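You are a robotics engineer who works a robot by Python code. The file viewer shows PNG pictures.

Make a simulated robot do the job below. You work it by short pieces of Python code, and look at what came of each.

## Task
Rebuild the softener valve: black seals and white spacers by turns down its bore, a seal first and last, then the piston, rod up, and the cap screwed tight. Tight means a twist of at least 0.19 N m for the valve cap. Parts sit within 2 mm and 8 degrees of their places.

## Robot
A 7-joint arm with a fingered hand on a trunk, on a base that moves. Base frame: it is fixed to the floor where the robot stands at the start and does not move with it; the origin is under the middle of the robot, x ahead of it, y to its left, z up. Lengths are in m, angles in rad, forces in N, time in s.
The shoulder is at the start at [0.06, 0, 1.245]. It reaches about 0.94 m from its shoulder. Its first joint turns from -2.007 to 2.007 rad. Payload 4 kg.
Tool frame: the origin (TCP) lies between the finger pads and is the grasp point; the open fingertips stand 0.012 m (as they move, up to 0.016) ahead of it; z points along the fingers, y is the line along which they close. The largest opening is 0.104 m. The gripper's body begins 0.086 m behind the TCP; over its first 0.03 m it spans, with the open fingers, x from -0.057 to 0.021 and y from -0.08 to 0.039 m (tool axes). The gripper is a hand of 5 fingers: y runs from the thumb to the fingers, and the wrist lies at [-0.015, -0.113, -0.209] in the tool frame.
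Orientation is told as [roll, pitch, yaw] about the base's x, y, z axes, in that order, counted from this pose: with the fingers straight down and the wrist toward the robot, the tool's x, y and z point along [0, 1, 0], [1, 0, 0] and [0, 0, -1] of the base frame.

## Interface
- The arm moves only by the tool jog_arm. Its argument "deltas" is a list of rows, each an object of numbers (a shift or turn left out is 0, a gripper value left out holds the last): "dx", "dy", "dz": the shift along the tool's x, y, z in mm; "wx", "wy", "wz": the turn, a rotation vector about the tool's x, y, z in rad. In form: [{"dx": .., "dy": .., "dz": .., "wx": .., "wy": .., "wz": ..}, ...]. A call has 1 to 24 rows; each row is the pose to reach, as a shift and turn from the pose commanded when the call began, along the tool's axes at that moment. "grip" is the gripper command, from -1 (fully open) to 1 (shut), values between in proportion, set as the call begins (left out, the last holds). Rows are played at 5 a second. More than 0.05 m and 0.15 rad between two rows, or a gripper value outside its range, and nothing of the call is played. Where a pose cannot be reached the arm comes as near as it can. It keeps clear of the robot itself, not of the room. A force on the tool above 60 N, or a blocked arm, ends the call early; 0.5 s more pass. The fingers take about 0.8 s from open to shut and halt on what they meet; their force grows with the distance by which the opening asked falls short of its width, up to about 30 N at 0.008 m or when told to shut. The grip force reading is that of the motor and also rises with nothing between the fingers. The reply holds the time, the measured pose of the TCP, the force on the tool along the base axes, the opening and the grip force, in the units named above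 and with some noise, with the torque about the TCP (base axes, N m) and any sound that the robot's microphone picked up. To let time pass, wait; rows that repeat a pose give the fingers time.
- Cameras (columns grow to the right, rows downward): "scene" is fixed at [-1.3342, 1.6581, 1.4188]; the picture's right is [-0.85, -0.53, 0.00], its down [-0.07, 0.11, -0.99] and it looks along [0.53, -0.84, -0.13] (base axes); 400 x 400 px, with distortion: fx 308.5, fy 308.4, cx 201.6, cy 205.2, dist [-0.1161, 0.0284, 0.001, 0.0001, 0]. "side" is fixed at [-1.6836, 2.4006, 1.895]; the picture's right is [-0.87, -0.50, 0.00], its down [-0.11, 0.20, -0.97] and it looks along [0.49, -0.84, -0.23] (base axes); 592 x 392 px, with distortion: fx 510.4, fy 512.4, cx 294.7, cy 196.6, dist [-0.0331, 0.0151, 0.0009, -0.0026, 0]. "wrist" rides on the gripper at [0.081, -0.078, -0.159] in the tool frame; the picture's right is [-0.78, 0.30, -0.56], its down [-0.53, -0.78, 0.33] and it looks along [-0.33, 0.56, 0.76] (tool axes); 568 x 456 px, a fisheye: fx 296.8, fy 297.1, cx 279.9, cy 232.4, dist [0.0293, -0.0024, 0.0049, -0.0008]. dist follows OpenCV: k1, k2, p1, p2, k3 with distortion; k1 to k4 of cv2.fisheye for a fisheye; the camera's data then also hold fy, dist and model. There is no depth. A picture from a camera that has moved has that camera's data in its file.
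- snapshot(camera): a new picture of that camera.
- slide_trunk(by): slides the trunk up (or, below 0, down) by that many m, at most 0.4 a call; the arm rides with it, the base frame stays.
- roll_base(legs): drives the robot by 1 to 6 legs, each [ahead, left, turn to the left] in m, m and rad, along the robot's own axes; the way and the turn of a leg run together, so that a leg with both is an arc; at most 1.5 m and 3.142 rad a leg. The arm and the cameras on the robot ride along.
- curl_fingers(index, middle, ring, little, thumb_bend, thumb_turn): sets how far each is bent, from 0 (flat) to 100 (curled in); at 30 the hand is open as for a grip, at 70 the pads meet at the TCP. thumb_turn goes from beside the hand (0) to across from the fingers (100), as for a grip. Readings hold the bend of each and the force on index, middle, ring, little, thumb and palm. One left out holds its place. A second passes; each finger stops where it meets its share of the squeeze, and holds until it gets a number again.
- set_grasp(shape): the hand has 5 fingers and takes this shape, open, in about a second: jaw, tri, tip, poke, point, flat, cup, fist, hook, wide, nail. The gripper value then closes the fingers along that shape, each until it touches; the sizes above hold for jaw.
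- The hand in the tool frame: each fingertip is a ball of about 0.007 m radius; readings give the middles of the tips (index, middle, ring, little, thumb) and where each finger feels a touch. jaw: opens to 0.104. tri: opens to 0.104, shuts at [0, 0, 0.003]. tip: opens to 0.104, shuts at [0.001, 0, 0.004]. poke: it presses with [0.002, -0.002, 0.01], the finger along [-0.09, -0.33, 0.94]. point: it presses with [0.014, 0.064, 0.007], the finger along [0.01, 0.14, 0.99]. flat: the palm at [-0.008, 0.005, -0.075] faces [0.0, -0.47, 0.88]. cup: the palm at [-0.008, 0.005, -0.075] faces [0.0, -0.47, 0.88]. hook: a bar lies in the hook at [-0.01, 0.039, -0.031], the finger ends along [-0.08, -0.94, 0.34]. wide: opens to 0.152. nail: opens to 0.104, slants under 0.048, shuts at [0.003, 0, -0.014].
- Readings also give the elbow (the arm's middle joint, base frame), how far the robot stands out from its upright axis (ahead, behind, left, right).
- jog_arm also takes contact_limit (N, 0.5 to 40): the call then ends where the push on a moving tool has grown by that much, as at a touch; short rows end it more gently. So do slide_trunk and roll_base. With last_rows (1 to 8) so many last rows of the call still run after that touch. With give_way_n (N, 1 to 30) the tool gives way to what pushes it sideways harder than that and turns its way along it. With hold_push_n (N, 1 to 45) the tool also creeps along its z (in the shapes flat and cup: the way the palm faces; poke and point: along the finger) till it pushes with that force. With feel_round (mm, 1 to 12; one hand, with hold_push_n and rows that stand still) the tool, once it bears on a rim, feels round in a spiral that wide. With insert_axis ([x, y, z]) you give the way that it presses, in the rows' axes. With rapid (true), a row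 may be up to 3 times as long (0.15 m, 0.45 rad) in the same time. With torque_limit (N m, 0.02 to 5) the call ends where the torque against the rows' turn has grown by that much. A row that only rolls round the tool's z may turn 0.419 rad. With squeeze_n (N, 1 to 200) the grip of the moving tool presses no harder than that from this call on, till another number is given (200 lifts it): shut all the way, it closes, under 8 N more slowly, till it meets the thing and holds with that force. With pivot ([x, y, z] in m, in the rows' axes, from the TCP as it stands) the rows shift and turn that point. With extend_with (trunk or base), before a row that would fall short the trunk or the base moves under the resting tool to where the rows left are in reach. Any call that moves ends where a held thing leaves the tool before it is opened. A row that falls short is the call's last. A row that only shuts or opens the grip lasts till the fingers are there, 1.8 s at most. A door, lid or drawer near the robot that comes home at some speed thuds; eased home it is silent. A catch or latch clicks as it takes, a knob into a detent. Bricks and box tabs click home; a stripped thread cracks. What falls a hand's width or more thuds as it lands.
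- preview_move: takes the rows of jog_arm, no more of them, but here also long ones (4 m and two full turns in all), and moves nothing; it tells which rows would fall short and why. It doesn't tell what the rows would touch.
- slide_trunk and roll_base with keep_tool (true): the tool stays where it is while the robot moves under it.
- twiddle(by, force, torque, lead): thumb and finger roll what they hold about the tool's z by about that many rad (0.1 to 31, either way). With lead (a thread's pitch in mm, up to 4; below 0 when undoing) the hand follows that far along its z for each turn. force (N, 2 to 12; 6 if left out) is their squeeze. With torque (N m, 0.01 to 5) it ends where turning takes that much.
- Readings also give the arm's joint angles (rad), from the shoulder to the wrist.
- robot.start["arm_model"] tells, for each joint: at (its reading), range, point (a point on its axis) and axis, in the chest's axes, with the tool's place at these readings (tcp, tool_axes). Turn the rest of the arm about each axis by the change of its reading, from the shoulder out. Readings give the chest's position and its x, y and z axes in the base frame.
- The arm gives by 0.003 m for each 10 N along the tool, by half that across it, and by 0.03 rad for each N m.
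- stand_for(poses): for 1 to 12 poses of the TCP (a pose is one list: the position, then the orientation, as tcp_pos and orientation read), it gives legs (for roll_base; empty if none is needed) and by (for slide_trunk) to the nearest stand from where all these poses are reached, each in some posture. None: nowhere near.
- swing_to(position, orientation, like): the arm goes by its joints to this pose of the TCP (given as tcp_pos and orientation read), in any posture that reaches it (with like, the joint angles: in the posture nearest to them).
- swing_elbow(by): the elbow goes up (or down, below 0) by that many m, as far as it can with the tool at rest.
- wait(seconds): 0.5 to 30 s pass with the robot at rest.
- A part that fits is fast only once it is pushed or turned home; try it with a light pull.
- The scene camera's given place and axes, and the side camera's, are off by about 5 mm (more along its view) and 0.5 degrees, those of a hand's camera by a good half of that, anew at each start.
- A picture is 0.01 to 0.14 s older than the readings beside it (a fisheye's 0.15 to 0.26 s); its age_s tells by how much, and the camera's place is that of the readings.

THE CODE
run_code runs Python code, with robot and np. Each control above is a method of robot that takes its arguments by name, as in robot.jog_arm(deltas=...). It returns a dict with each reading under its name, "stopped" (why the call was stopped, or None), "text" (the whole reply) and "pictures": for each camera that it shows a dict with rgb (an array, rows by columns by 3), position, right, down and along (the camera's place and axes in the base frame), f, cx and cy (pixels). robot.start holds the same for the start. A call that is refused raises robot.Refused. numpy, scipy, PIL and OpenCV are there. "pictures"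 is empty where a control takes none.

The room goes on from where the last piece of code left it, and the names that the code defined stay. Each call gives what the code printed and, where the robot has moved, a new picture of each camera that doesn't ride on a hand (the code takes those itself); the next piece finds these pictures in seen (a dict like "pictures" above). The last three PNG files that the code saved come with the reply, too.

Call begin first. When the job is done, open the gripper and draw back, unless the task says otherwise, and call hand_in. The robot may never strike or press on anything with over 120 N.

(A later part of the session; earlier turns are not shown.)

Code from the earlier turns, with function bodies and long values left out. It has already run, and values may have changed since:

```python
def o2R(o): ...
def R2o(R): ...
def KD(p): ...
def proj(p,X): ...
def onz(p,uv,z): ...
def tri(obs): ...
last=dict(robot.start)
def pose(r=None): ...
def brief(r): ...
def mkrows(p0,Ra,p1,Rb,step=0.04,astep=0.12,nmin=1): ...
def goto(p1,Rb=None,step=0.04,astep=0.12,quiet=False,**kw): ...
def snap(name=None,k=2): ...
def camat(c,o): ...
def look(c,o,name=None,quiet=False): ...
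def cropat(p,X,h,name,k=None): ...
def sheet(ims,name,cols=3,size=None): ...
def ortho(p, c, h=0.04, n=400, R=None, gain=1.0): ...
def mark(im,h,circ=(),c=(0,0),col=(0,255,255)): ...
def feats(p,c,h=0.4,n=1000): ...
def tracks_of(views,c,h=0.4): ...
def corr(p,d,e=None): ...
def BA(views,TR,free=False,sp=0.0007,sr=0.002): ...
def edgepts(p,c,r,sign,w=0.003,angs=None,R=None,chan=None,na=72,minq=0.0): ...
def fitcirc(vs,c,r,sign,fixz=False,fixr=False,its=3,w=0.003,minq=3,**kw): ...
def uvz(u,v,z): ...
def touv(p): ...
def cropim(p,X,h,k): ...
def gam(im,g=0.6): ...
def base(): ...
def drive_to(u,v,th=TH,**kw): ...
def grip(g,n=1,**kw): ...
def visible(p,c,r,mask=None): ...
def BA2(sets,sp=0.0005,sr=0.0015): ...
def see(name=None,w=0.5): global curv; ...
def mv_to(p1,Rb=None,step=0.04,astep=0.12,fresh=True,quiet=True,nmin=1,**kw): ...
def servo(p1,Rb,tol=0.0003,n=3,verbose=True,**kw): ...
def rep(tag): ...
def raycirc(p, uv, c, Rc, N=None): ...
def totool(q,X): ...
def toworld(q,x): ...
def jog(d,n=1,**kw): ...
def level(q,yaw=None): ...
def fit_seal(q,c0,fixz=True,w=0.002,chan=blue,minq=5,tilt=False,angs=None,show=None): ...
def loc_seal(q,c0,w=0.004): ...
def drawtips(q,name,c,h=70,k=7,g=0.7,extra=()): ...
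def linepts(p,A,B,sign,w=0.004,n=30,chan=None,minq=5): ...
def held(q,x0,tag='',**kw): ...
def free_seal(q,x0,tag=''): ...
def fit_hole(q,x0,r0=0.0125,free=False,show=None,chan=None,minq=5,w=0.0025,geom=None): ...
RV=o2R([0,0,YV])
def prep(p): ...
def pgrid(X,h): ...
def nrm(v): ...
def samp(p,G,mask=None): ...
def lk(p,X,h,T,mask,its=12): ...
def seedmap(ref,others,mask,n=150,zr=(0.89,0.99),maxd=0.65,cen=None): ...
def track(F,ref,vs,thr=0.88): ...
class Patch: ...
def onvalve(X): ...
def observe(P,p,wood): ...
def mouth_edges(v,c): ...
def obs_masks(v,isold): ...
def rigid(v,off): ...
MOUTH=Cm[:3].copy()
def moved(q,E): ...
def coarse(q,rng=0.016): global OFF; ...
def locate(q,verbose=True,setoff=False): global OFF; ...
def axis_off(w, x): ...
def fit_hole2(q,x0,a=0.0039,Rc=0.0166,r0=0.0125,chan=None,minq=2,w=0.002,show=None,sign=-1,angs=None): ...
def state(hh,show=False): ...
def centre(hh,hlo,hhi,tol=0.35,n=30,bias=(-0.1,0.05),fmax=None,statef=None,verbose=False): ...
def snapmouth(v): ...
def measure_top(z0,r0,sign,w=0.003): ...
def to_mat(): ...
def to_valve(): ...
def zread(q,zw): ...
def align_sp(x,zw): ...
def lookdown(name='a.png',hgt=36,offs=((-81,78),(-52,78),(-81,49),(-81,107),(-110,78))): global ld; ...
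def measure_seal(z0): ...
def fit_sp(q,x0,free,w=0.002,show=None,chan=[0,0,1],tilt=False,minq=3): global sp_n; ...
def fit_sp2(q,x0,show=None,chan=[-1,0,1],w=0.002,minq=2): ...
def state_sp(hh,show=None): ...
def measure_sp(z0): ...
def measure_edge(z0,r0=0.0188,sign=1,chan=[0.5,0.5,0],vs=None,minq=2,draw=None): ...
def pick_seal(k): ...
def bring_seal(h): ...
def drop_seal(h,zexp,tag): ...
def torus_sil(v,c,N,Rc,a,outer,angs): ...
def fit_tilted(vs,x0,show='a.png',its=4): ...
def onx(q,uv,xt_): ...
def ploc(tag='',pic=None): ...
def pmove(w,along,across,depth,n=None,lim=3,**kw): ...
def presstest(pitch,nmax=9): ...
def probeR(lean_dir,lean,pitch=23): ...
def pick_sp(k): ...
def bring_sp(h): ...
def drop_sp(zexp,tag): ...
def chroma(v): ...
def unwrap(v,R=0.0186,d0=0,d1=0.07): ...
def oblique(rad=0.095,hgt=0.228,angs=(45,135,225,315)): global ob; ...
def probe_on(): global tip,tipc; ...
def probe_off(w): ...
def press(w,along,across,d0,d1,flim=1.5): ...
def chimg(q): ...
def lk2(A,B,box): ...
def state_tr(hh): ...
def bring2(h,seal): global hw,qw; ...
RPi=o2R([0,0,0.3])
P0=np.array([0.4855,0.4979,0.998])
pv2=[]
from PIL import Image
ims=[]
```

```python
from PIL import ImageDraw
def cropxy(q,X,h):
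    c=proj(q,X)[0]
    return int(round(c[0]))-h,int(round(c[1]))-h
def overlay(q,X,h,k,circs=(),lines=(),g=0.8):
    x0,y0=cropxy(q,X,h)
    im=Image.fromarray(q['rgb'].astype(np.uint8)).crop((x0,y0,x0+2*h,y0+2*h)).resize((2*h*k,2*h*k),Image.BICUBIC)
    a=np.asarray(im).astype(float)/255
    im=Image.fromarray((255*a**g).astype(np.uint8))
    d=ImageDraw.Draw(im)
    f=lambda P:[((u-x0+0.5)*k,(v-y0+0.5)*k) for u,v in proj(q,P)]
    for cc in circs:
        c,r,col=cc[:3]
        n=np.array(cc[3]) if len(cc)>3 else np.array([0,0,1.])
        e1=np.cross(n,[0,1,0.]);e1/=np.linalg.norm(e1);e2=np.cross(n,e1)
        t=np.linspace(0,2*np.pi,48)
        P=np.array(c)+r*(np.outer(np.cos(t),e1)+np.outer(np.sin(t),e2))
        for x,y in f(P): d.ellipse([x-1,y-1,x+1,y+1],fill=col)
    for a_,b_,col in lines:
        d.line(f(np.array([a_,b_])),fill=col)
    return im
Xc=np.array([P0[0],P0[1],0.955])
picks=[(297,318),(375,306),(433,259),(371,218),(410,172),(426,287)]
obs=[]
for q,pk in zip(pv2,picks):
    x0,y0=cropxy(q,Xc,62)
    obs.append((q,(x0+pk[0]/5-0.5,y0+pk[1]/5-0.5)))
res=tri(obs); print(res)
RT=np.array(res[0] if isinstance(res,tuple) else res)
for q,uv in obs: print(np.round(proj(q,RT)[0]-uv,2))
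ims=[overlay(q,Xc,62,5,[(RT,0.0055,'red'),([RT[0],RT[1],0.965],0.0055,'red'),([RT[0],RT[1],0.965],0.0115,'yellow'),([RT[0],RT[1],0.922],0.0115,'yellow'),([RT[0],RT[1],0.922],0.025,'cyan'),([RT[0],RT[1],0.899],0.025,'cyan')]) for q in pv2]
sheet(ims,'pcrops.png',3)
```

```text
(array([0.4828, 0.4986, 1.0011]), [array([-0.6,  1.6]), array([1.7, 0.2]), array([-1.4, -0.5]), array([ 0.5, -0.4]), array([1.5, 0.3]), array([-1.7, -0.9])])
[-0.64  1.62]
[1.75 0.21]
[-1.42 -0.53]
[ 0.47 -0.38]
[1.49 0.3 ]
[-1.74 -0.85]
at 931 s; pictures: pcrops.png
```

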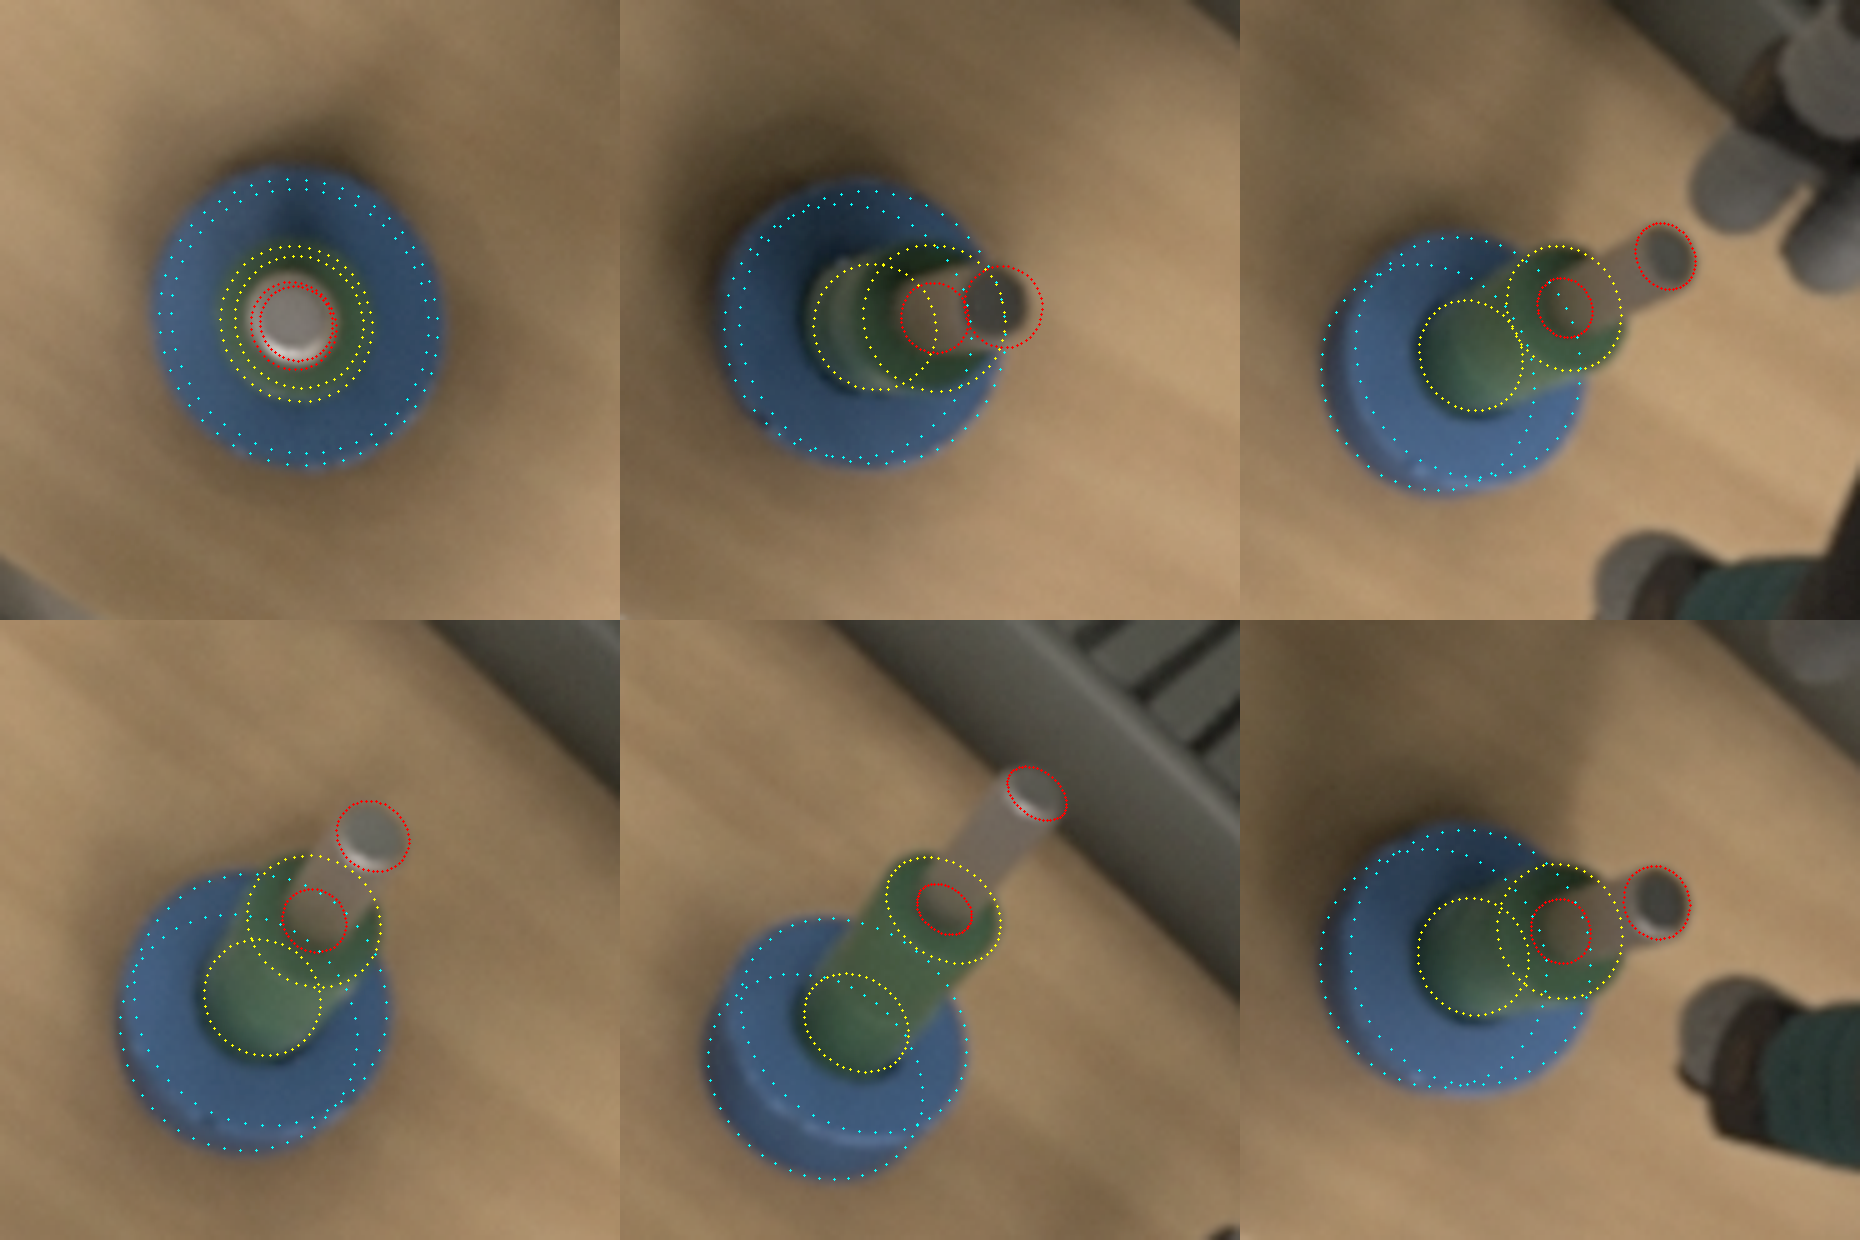

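```python
RT=np.array([0.4830,0.4983,1.0005])
mv_to(RT+[0,0,0.025],RPi)
grip(0.4,3)
q=see(); print(last['text'] if 'text' in last else last)
print('rod top in tool',totool(q,RT)*1000)
im1=overlay(q,RT-[0,0,0.01],70,6,[(RT,0.006,'red'),([RT[0],RT[1],0.967],0.012,'yellow'),([RT[0],RT[1],0.924],0.0265,'cyan')])
mv_to(RT+[0,0,-0.009],RPi,contact_limit=3)
q2=see(); print('rod top in tool',totool(q2,RT)*1000)
im2=overlay(q2,RT-[0,0,0.01],70,6,[(RT,0.006,'red'),([RT[0],RT[1],0.967],0.012,'yellow'),([RT[0],RT[1],0.924],0.0265,'cyan')])
sheet([im1,im2],'g.png',2)
print(last['text'])
```

```text
clock: 933.4
tcp_pos: [0.4836, 0.4972, 1.0261]
orientation: [-0.003, 0.0, 0.297]
wrist_force: [-0.1, 0.4, -1.1]
mean force: [0.19, -0.09, 0.09]
moment: [0.03, -0.02, 0.0]
width: 0.0292
grasp_force: 0.1
shape: tri
bend: [58.0, 58.0, 95.0, 96.0, 59.0, 100.0]
finger forces: [0.0, 0.0, 0.1, 0.0, 0.1, 0.0]
fingertips: [[0.0081, 0.0215, 0.0043], [-0.0095, 0.0234, 0.004], [-0.0255, -0.0071, -0.0549], [-0.036, -0.0078, -0.0619], [-0.0003, -0.0244, 0.0029]]
joint angles: [1.079, 0.384, 0.88, 1.607, -0.119, 0.665, -0.307]
elbow: [0.0407, 0.416, 1.3288]
trunk travel left (down, up): [-0.586, 0.404]
robot x, y, heading: [-0.1036, 0.4974, 0.249]
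stands out: [0.63, 0.276, 0.276, 0.276]
chest position: [-0.1039, 0.4988, 1.0057]
chest axes: [[0.9686, 0.2485, -0.0011], [-0.2485, 0.9686, 0.0], [0.0011, 0.0002, 1.0]]
rod top in tool [-0.0045 -0.3793 24.4902]
rod top in tool [ 4.2892 -0.1864 -8.9369]
clock: 935.8
tcp_pos: [0.4841, 0.4952, 0.9904]
orientation: [0.004, -0.001, 0.304]
wrist_force: [1.3, -0.3, -0.5]
mean force: [0.21, 0.24, -0.16]
moment: [0.0, 0.0, 0.01]
width: 0.0292
grasp_force: 0.0
shape: tri
bend: [58.0, 58.0, 95.0, 96.0, 59.0, 100.0]
finger forces: [0.1, 0.0, 0.1, 0.0, 0.0, 0.1]
fingertips: [[0.0081, 0.0215, 0.0043], [-0.0095, 0.0234, 0.004], [-0.0255, -0.0071, -0.0549], [-0.036, -0.0078, -0.0619], [-0.0003, -0.0244, 0.0029]]
joint angles: [1.068, 0.429, 0.857, 1.658, -0.134, 0.583, -0.321]
elbow: [0.0533, 0.4046, 1.3237]
trunk travel left (down, up): [-0.586, 0.404]
robot x, y, heading: [-0.1036, 0.4974, 0.249]
stands out: [0.63, 0.276, 0.276, 0.276]
chest position: [-0.1039, 0.4987, 1.0057]
chest axes: [[0.9686, 0.2485, -0.0011], [-0.2485, 0.9686, 0.0001], [0.0011, 0.0002, 1.0]]
at 936 s; pictures: scene, side, g.png
```

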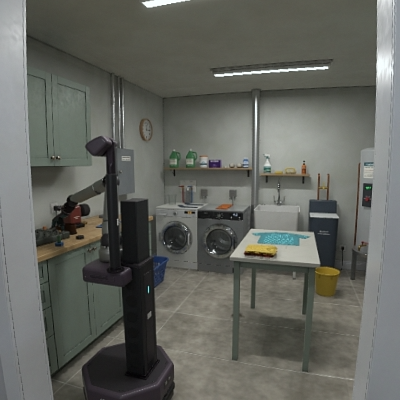

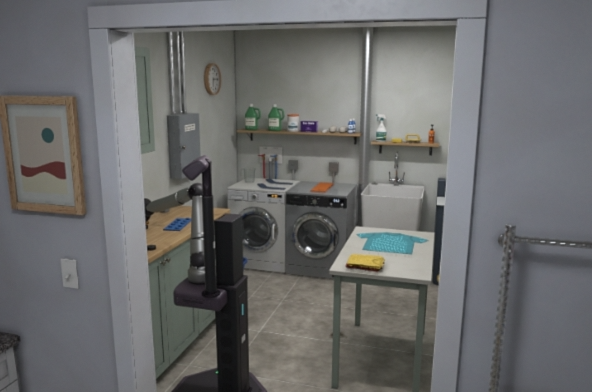

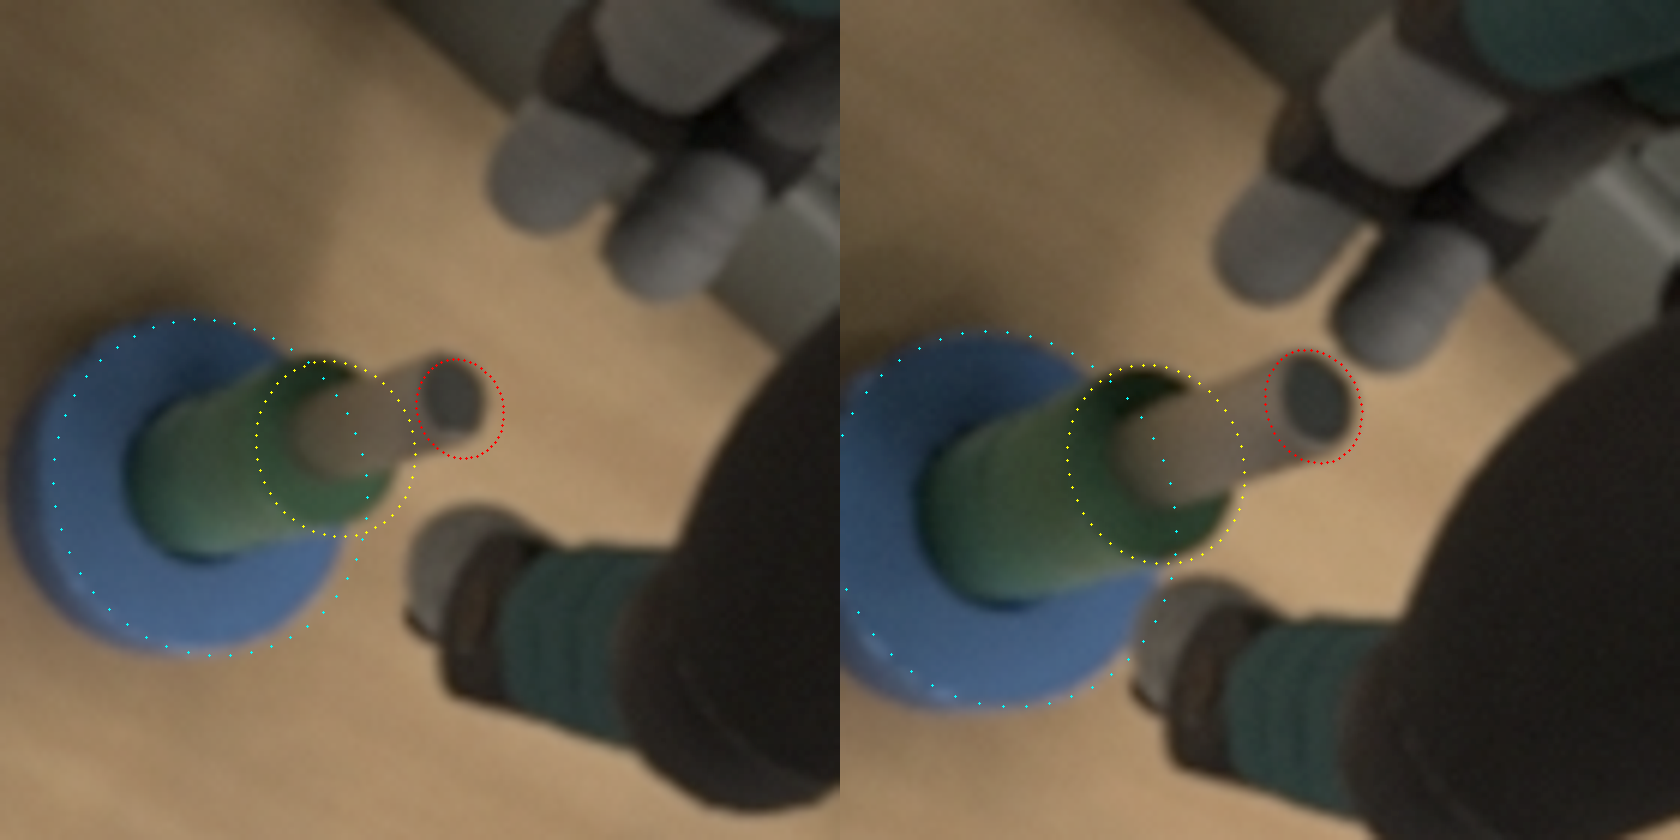

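```python
def rodtop(q,X0,h=70,k=6):
    return overlay(q,X0-[0,0,0.01],h,k,[(X0,0.006,'red'),([X0[0],X0[1],X0[2]-0.0335],0.012,'yellow'),([X0[0],X0[1],X0[2]-0.0335],0.006,'red')])
jog([5,0,0],n=2)
q=see(); print('rod top in tool',totool(q,RT)*1000, q['tp'], R2o(q['tR']))
T=lambda x:toworld(q,np.array(x)/1000.)
im=overlay(q,q['tp'],60,8,[(T([-0.7,0,-10]),0.006,'red'),(T([-0.7,0,23.5]),0.012,'yellow'),(T([-0.7,0,23.5]),0.006,'red'),(T([-0.7,0,66.5]),0.012,'cyan')])
im.save('g.png')
```

```text
rod top in tool [-2.9985  2.2177 -9.4208] [0.48   0.5005 0.9911] [ 0.0028 -0.0006  0.3054]
at 937 s; pictures: scene, side, g.png
```

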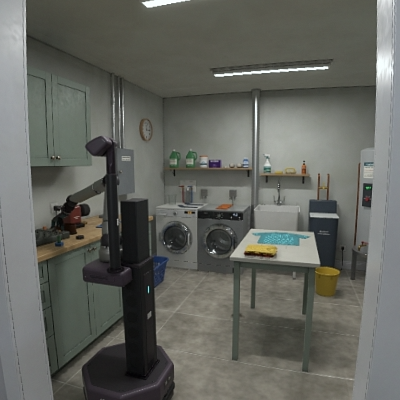

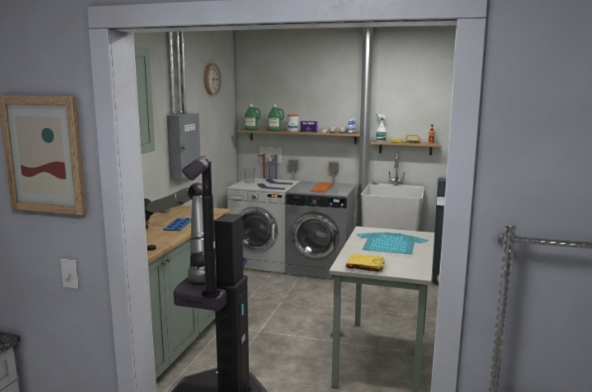

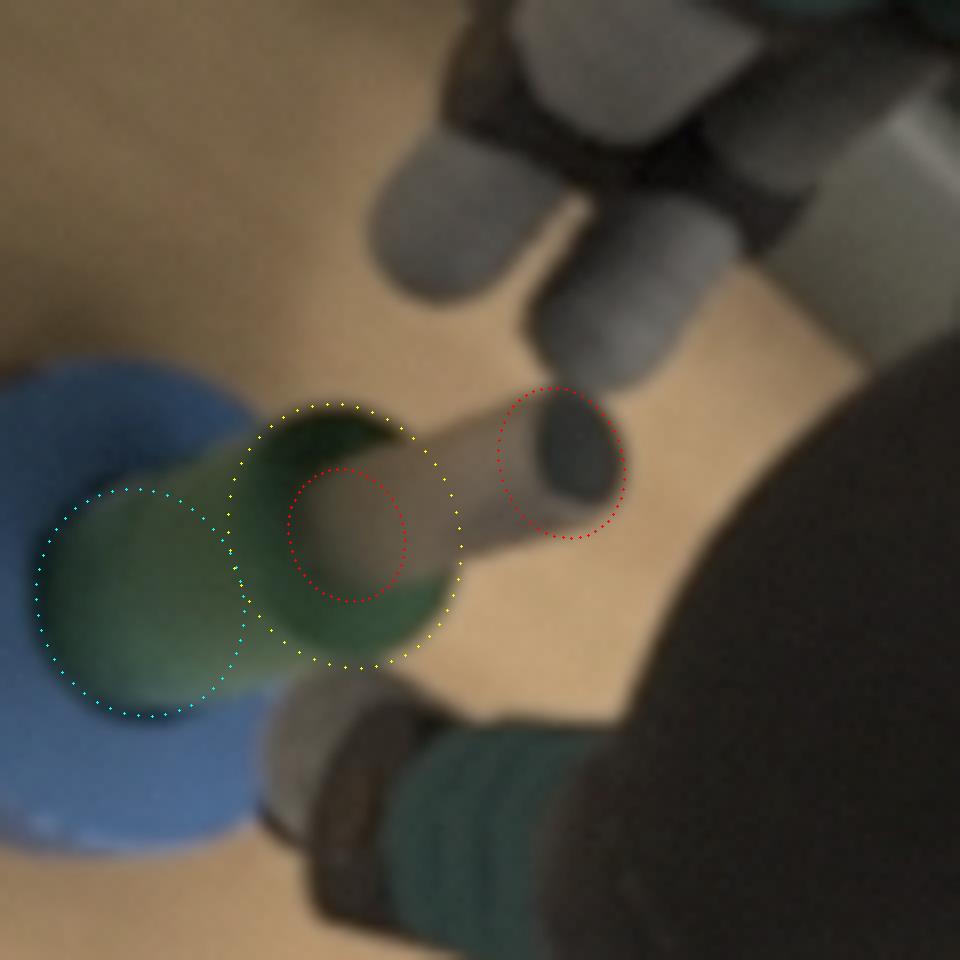

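```python
r=grip(1.0,8,squeeze_n=7)
print(r['text'] if r else last['text'])
q=see()
def pmodel(q,top=(-0.7,0,-11.5),d=(0,0,1),h=80,k=6,cz=30):
    top=np.array(top,float); d=np.array(d,float); d/=np.linalg.norm(d)
    T=lambda x:toworld(q,np.array(x)/1000.)
    n=q['tR']@d
    return overlay(q,T(top+d*cz),h,k,[(T(top+d*1),0.006,'red',n),(T(top+d*34),0.012,'yellow',n),(T(top+d*34),0.006,'red',n),(T(top+d*77),0.012,'cyan',n),(T(top+d*100),0.012,'cyan',n)])
pmodel(q).save('g.png')
```

```text
clock: 939.9
tcp_pos: [0.4814, 0.4995, 0.9919]
orientation: [0.004, -0.001, 0.302]
wrist_force: [-0.3, -1.0, 0.5]
mean force: [0.13, 0.06, 0.08]
moment: [-0.02, 0.01, -0.03]
width: 0.0049
grasp_force: 7.2
shape: tri
bend: [71.0, 67.0, 100.0, 100.0, 67.0, 100.0]
finger forces: [2.0, 5.5, 0.0, 0.1, 5.4, 0.0]
fingertips: [[0.0078, 0.0041, 0.0026], [-0.0093, 0.0116, 0.0035], [-0.0249, -0.0051, -0.0645], [-0.038, -0.0051, -0.071], [0.0003, -0.0109, 0.0027]]
touch: [[0.0029, 0.0021, 0.0025], [-0.0059, 0.007, 0.0044], -, -, [-0.0004, -0.0033, 0.0019]]
joint angles: [1.065, 0.415, 0.859, 1.674, -0.129, 0.576, -0.312]
elbow: [0.0492, 0.409, 1.3282]
joints allow a turn about the tool's z of: [2.793, -2.094]
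trunk travel left (down, up): [-0.586, 0.404]
robot x, y, heading: [-0.1036, 0.4974, 0.249]
stands out: [0.619, 0.276, 0.276, 0.276]
chest position: [-0.1038, 0.4988, 1.0057]
chest axes: [[0.9686, 0.2485, -0.0012], [-0.2485, 0.9686, 0.0001], [0.0012, 0.0002, 1.0]]
at 940 s; pictures: scene, side, g.png
```

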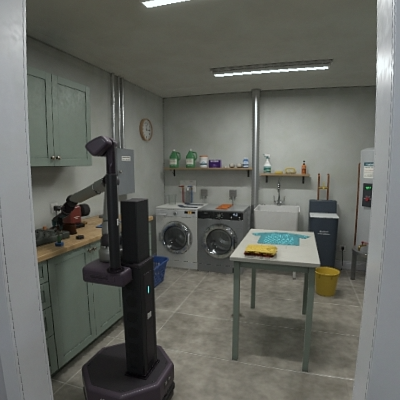

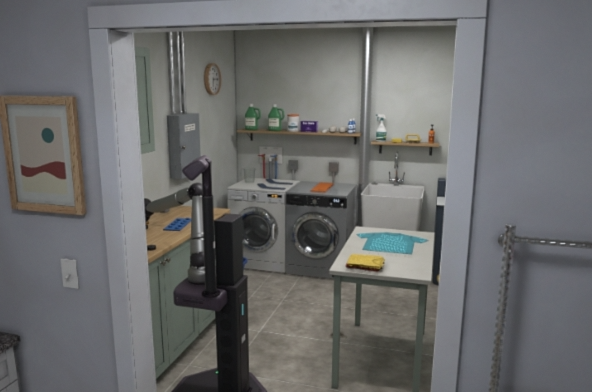

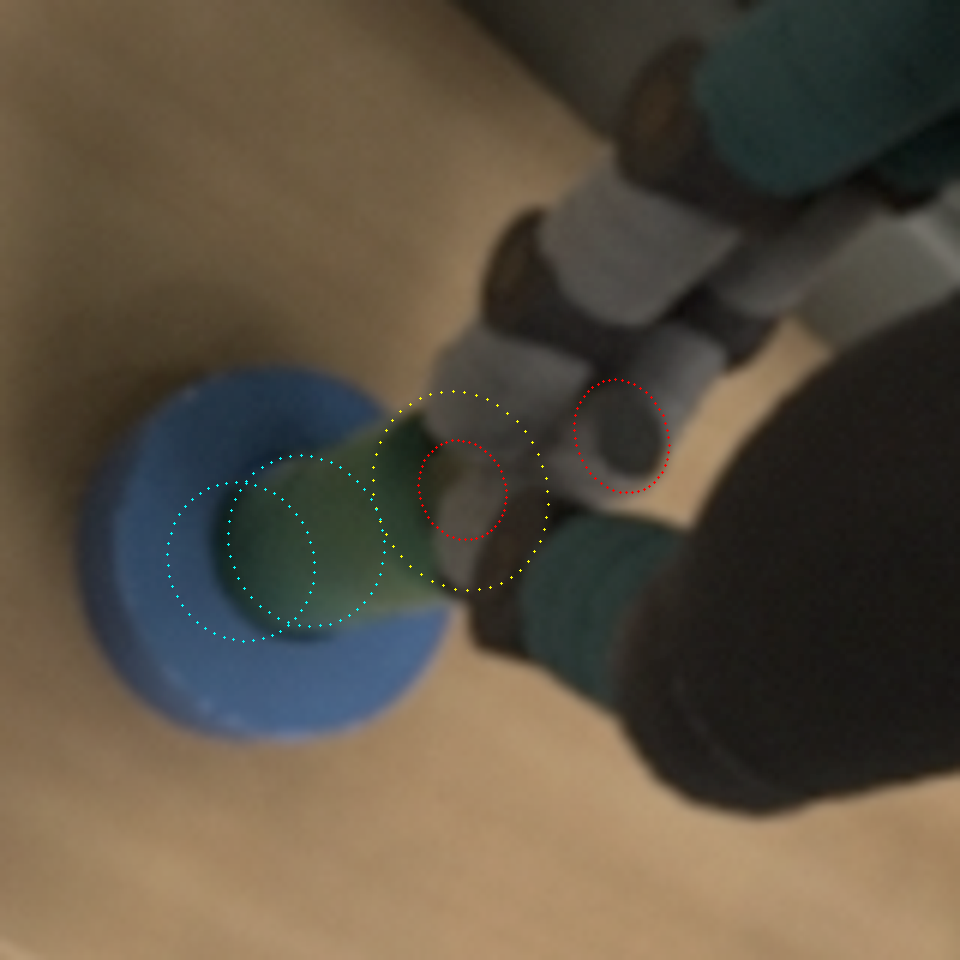

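```python
grip(0.6,4)
grip(0.2,4)
q=see()
im1=pmodel(q)
jog([0,0,27],n=3,contact_limit=3)
q=see(); print(last['text'])
im2=pmodel(q,top=(-0.7,0,-38.5),cz=45)
sheet([im1,im2],'g.png',2)
```

```text
clock: 946.2
tcp_pos: [0.4804, 0.5036, 0.9653]
orientation: [0.004, -0.001, 0.304]
wrist_force: [-0.4, 0.1, -0.1]
mean force: [0.3, -0.17, -0.12]
moment: [0.0, -0.02, 0.02]
width: 0.0421
grasp_force: 0.0
shape: tri
bend: [54.0, 54.0, 95.0, 96.0, 54.0, 100.0]
finger forces: [0.0, 0.1, 0.0, 0.1, 0.1, 0.1]
fingertips: [[0.0077, 0.028, 0.0038], [-0.0092, 0.0286, 0.004], [-0.0245, -0.0073, -0.0553], [-0.0355, -0.0081, -0.0621], [0.0001, -0.0295, 0.0035]]
joint angles: [1.035, 0.447, 0.826, 1.716, -0.155, 0.504, -0.3]
elbow: [0.0624, 0.4058, 1.3201]
trunk travel left (down, up): [-0.586, 0.404]
robot x, y, heading: [-0.1036, 0.4974, 0.249]
stands out: [0.632, 0.276, 0.276, 0.276]
chest position: [-0.1038, 0.4988, 1.0057]
chest axes: [[0.9686, 0.2485, -0.0012], [-0.2485, 0.9686, 0.0001], [0.0011, 0.0002, 1.0]]
at 946 s; pictures: scene, side, g.png
```

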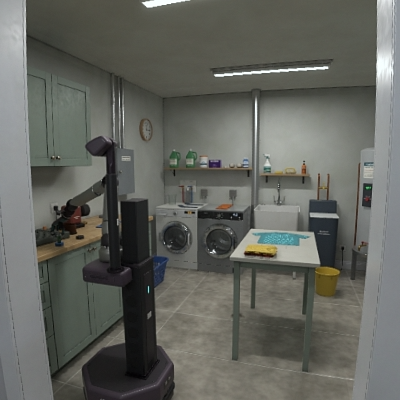

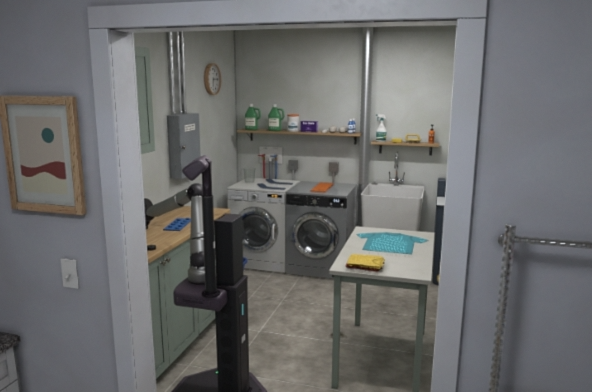

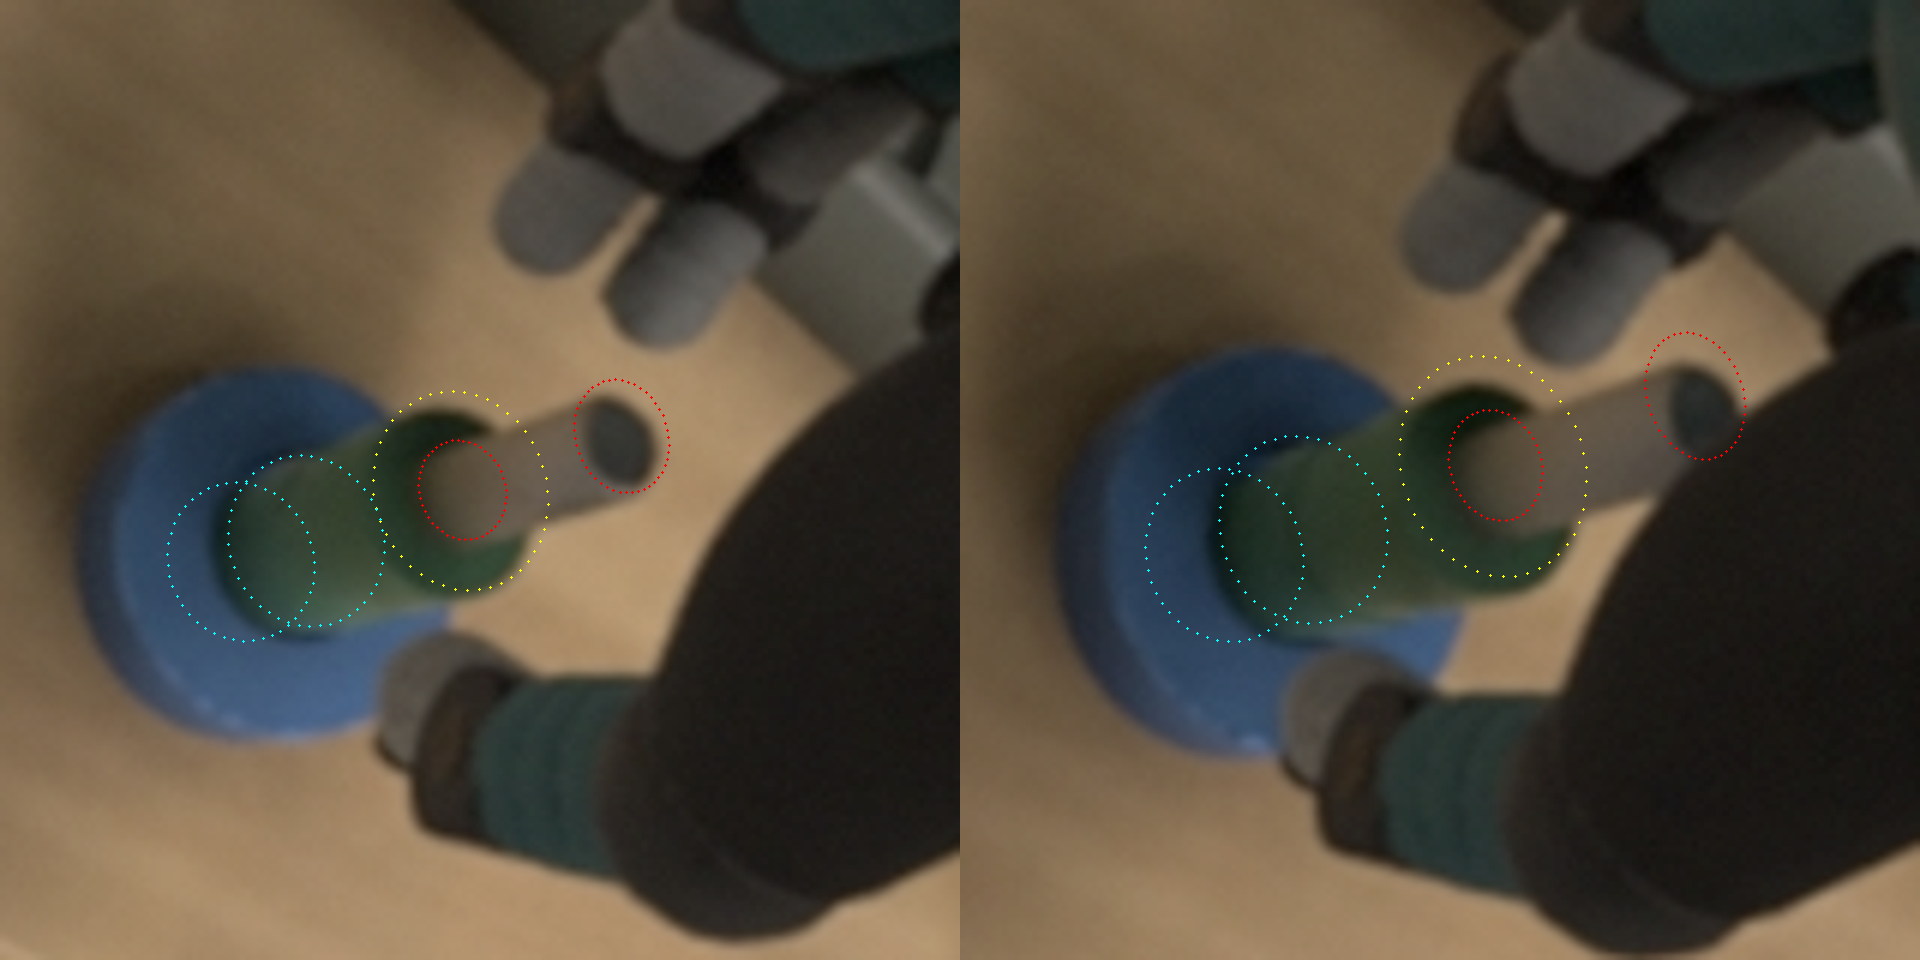

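```python
jog([-1.3,-1.7,1.5],n=2)
q=see(); im1=pmodel(q,top=(-0.7,0,-38.5),cz=45)
r=grip(1.0,9,squeeze_n=7)
q=see(); print(last['text'])
im2=pmodel(q,top=(-0.7,0,-38.5),cz=45)
sheet([im1,im2],'g.png',2)
```

```text
clock: 950.8
tcp_pos: [0.4796, 0.5009, 0.9628]
orientation: [0.004, -0.001, 0.302]
wrist_force: [-0.5, 1.3, 0.1]
mean force: [0.27, 0.22, -0.07]
moment: [0.02, -0.02, 0.01]
width: 0.012
grasp_force: 4.8
shape: tri
bend: [71.0, 68.0, 100.0, 100.0, 64.0, 100.0]
finger forces: [0.0, 0.5, 0.0, 0.1, 0.8, 0.1]
fingertips: [[0.0082, 0.0044, 0.0027], [-0.009, 0.0108, 0.0029], [-0.0256, -0.0054, -0.0639], [-0.0369, -0.0064, -0.069], [0.0007, -0.0117, 0.0014]]
touch: [-, [-0.0113, 0.0048, 0.0036], -, -, [-0.0065, -0.0084, 0.0007]]
joint angles: [1.042, 0.447, 0.829, 1.723, -0.152, 0.499, -0.307]
elbow: [0.0585, 0.4089, 1.3193]
trunk travel left (down, up): [-0.586, 0.404]
robot x, y, heading: [-0.1036, 0.4974, 0.249]
stands out: [0.618, 0.276, 0.276, 0.276]
chest position: [-0.1039, 0.4988, 1.0057]
chest axes: [[0.9686, 0.2485, -0.0011], [-0.2485, 0.9686, 0.0001], [0.0011, 0.0002, 1.0]]
at 951 s; pictures: scene, side, g.png
```

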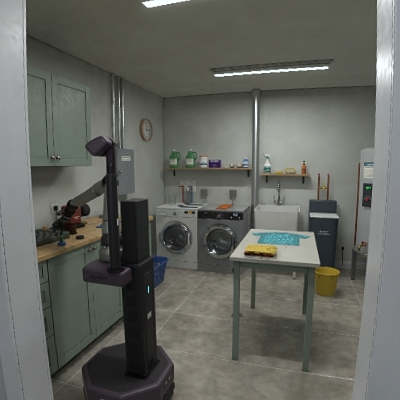

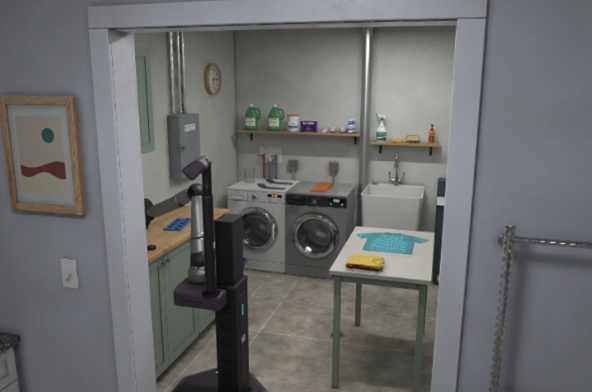

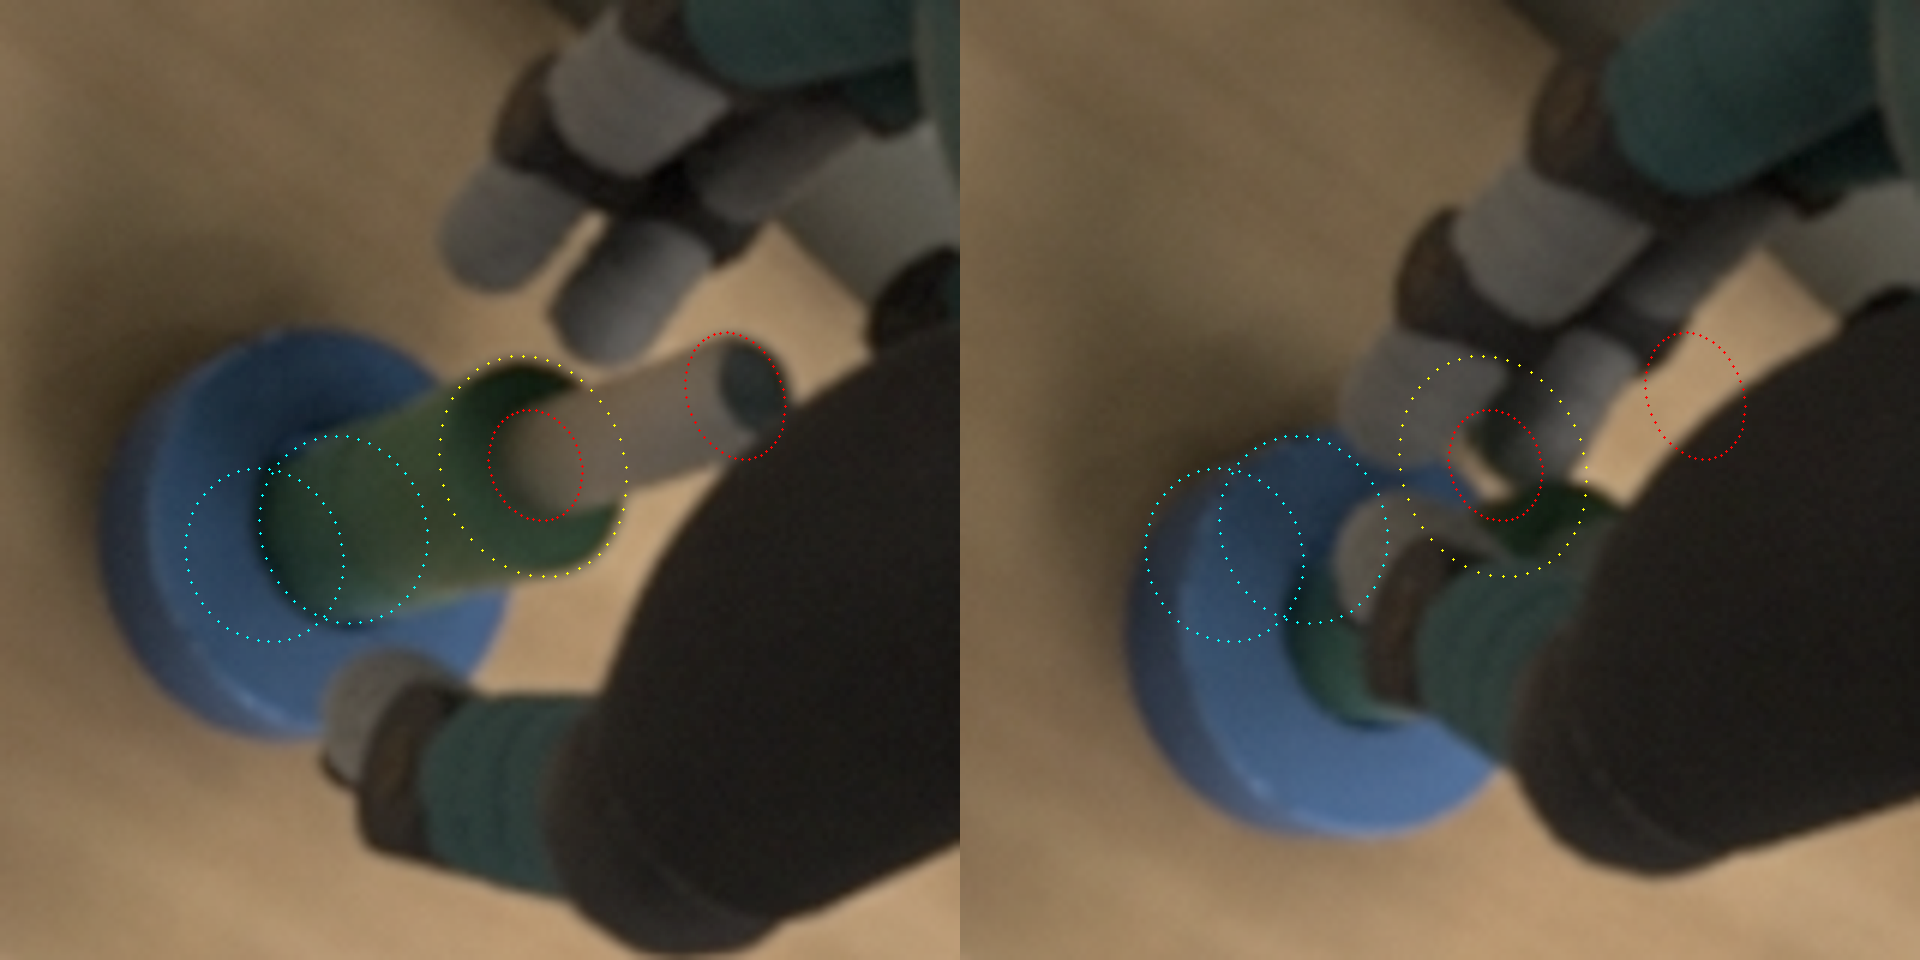

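```python
grip(0.5,4)
grip(0.1,4)
q=see(); print(last['text'])
im1=pmodel(q,top=(-17,-4.5,-38.5),cz=45)
jog([0,0,-55],n=4)
q2=see()
Xn=toworld(q,np.array([-17,-4.5,-38.5])/1000); print(Xn)
im2=overlay(q2,Xn-[0,0,0.045],80,6,[(Xn,0.006,'red'),(Xn-[0,0,0.034],0.012,'yellow'),(Xn-[0,0,0.077],0.0265,'cyan')])
sheet([im1,im2],'g.png',2)
```

```text
clock: 954.3
tcp_pos: [0.4796, 0.5008, 0.9628]
orientation: [0.004, -0.001, 0.302]
wrist_force: [0.4, 0.0, 0.0]
mean force: [0.06, -0.51, 0.01]
moment: [0.02, 0.0, 0.0]
width: 0.0451
grasp_force: 0.0
shape: tri
bend: [52.0, 52.0, 95.0, 96.0, 53.0, 100.0]
finger forces: [0.0, 0.0, 0.0, 0.1, 0.1, 0.1]
fingertips: [[0.0093, 0.03, 0.0049], [-0.0077, 0.0303, 0.0037], [-0.0247, -0.0065, -0.0546], [-0.0362, -0.0082, -0.061], [-0.0013, -0.0309, 0.003]]
joint angles: [1.042, 0.447, 0.829, 1.723, -0.154, 0.499, -0.307]
elbow: [0.0585, 0.4089, 1.3193]
trunk travel left (down, up): [-0.586, 0.404]
robot x, y, heading: [-0.1036, 0.4974, 0.249]
stands out: [0.632, 0.276, 0.276, 0.276]
chest position: [-0.1038, 0.4987, 1.0057]
chest axes: [[0.9686, 0.2485, -0.0011], [-0.2485, 0.9686, 0.0001], [0.0011, 0.0002, 1.0]]
[0.4798 0.4822 1.0013]
at 956 s; pictures: scene, side, g.png
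```

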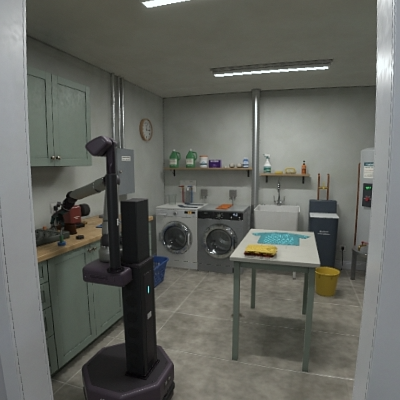

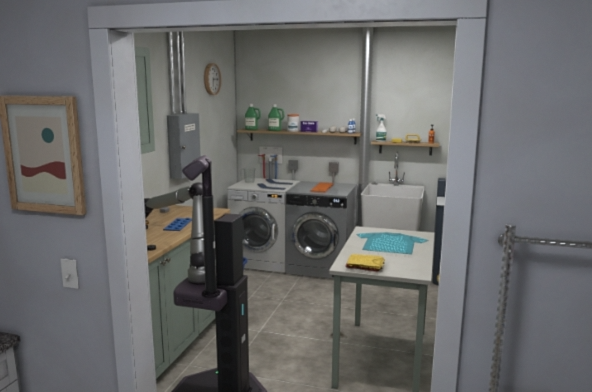

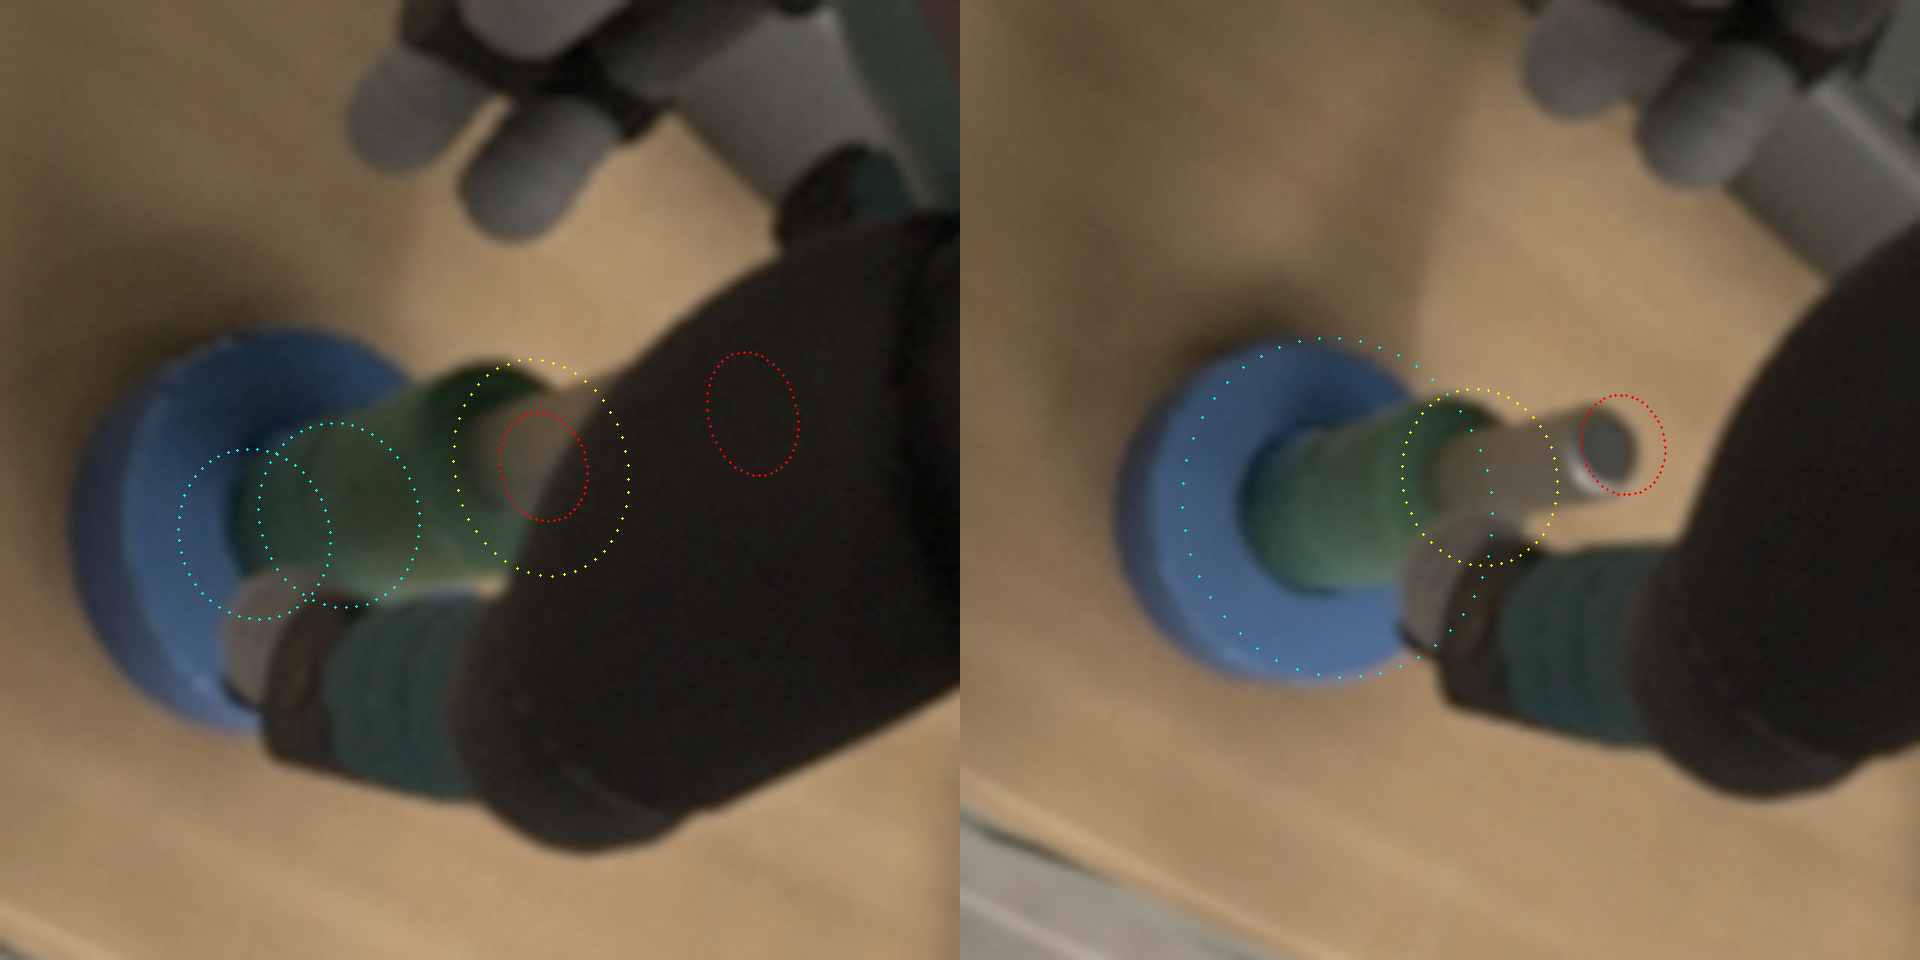

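```python
x0,y0=cropxy(q2,Xn-[0,0,0.045],80)
X1=onz(q2,np.array([[x0+645/6-0.5,y0+448/6-0.5]]),1.0015)[0]; print(X1, totool(q2,X1)*1000)
d=totool(q2,X1)*1000
jog([d[0]+0.3,d[1]+1.0,0],n=2)
q=see(); im1=pmodel(q,top=(-0.3,-1,d[2]),cz=45)
jog([0,0,55],n=4,contact_limit=3)
q=see(); im2=pmodel(q,top=(-0.3,-1,-38.5),cz=45); print(q['tp'])
sheet([im1,im2],'g.png',2)
```

```text
[0.4775 0.4841 1.0015] [-16.0186  -6.2728  15.886 ]
[0.4801 0.4838 0.9624]
at 961 s; pictures: scene, side, g.png
```

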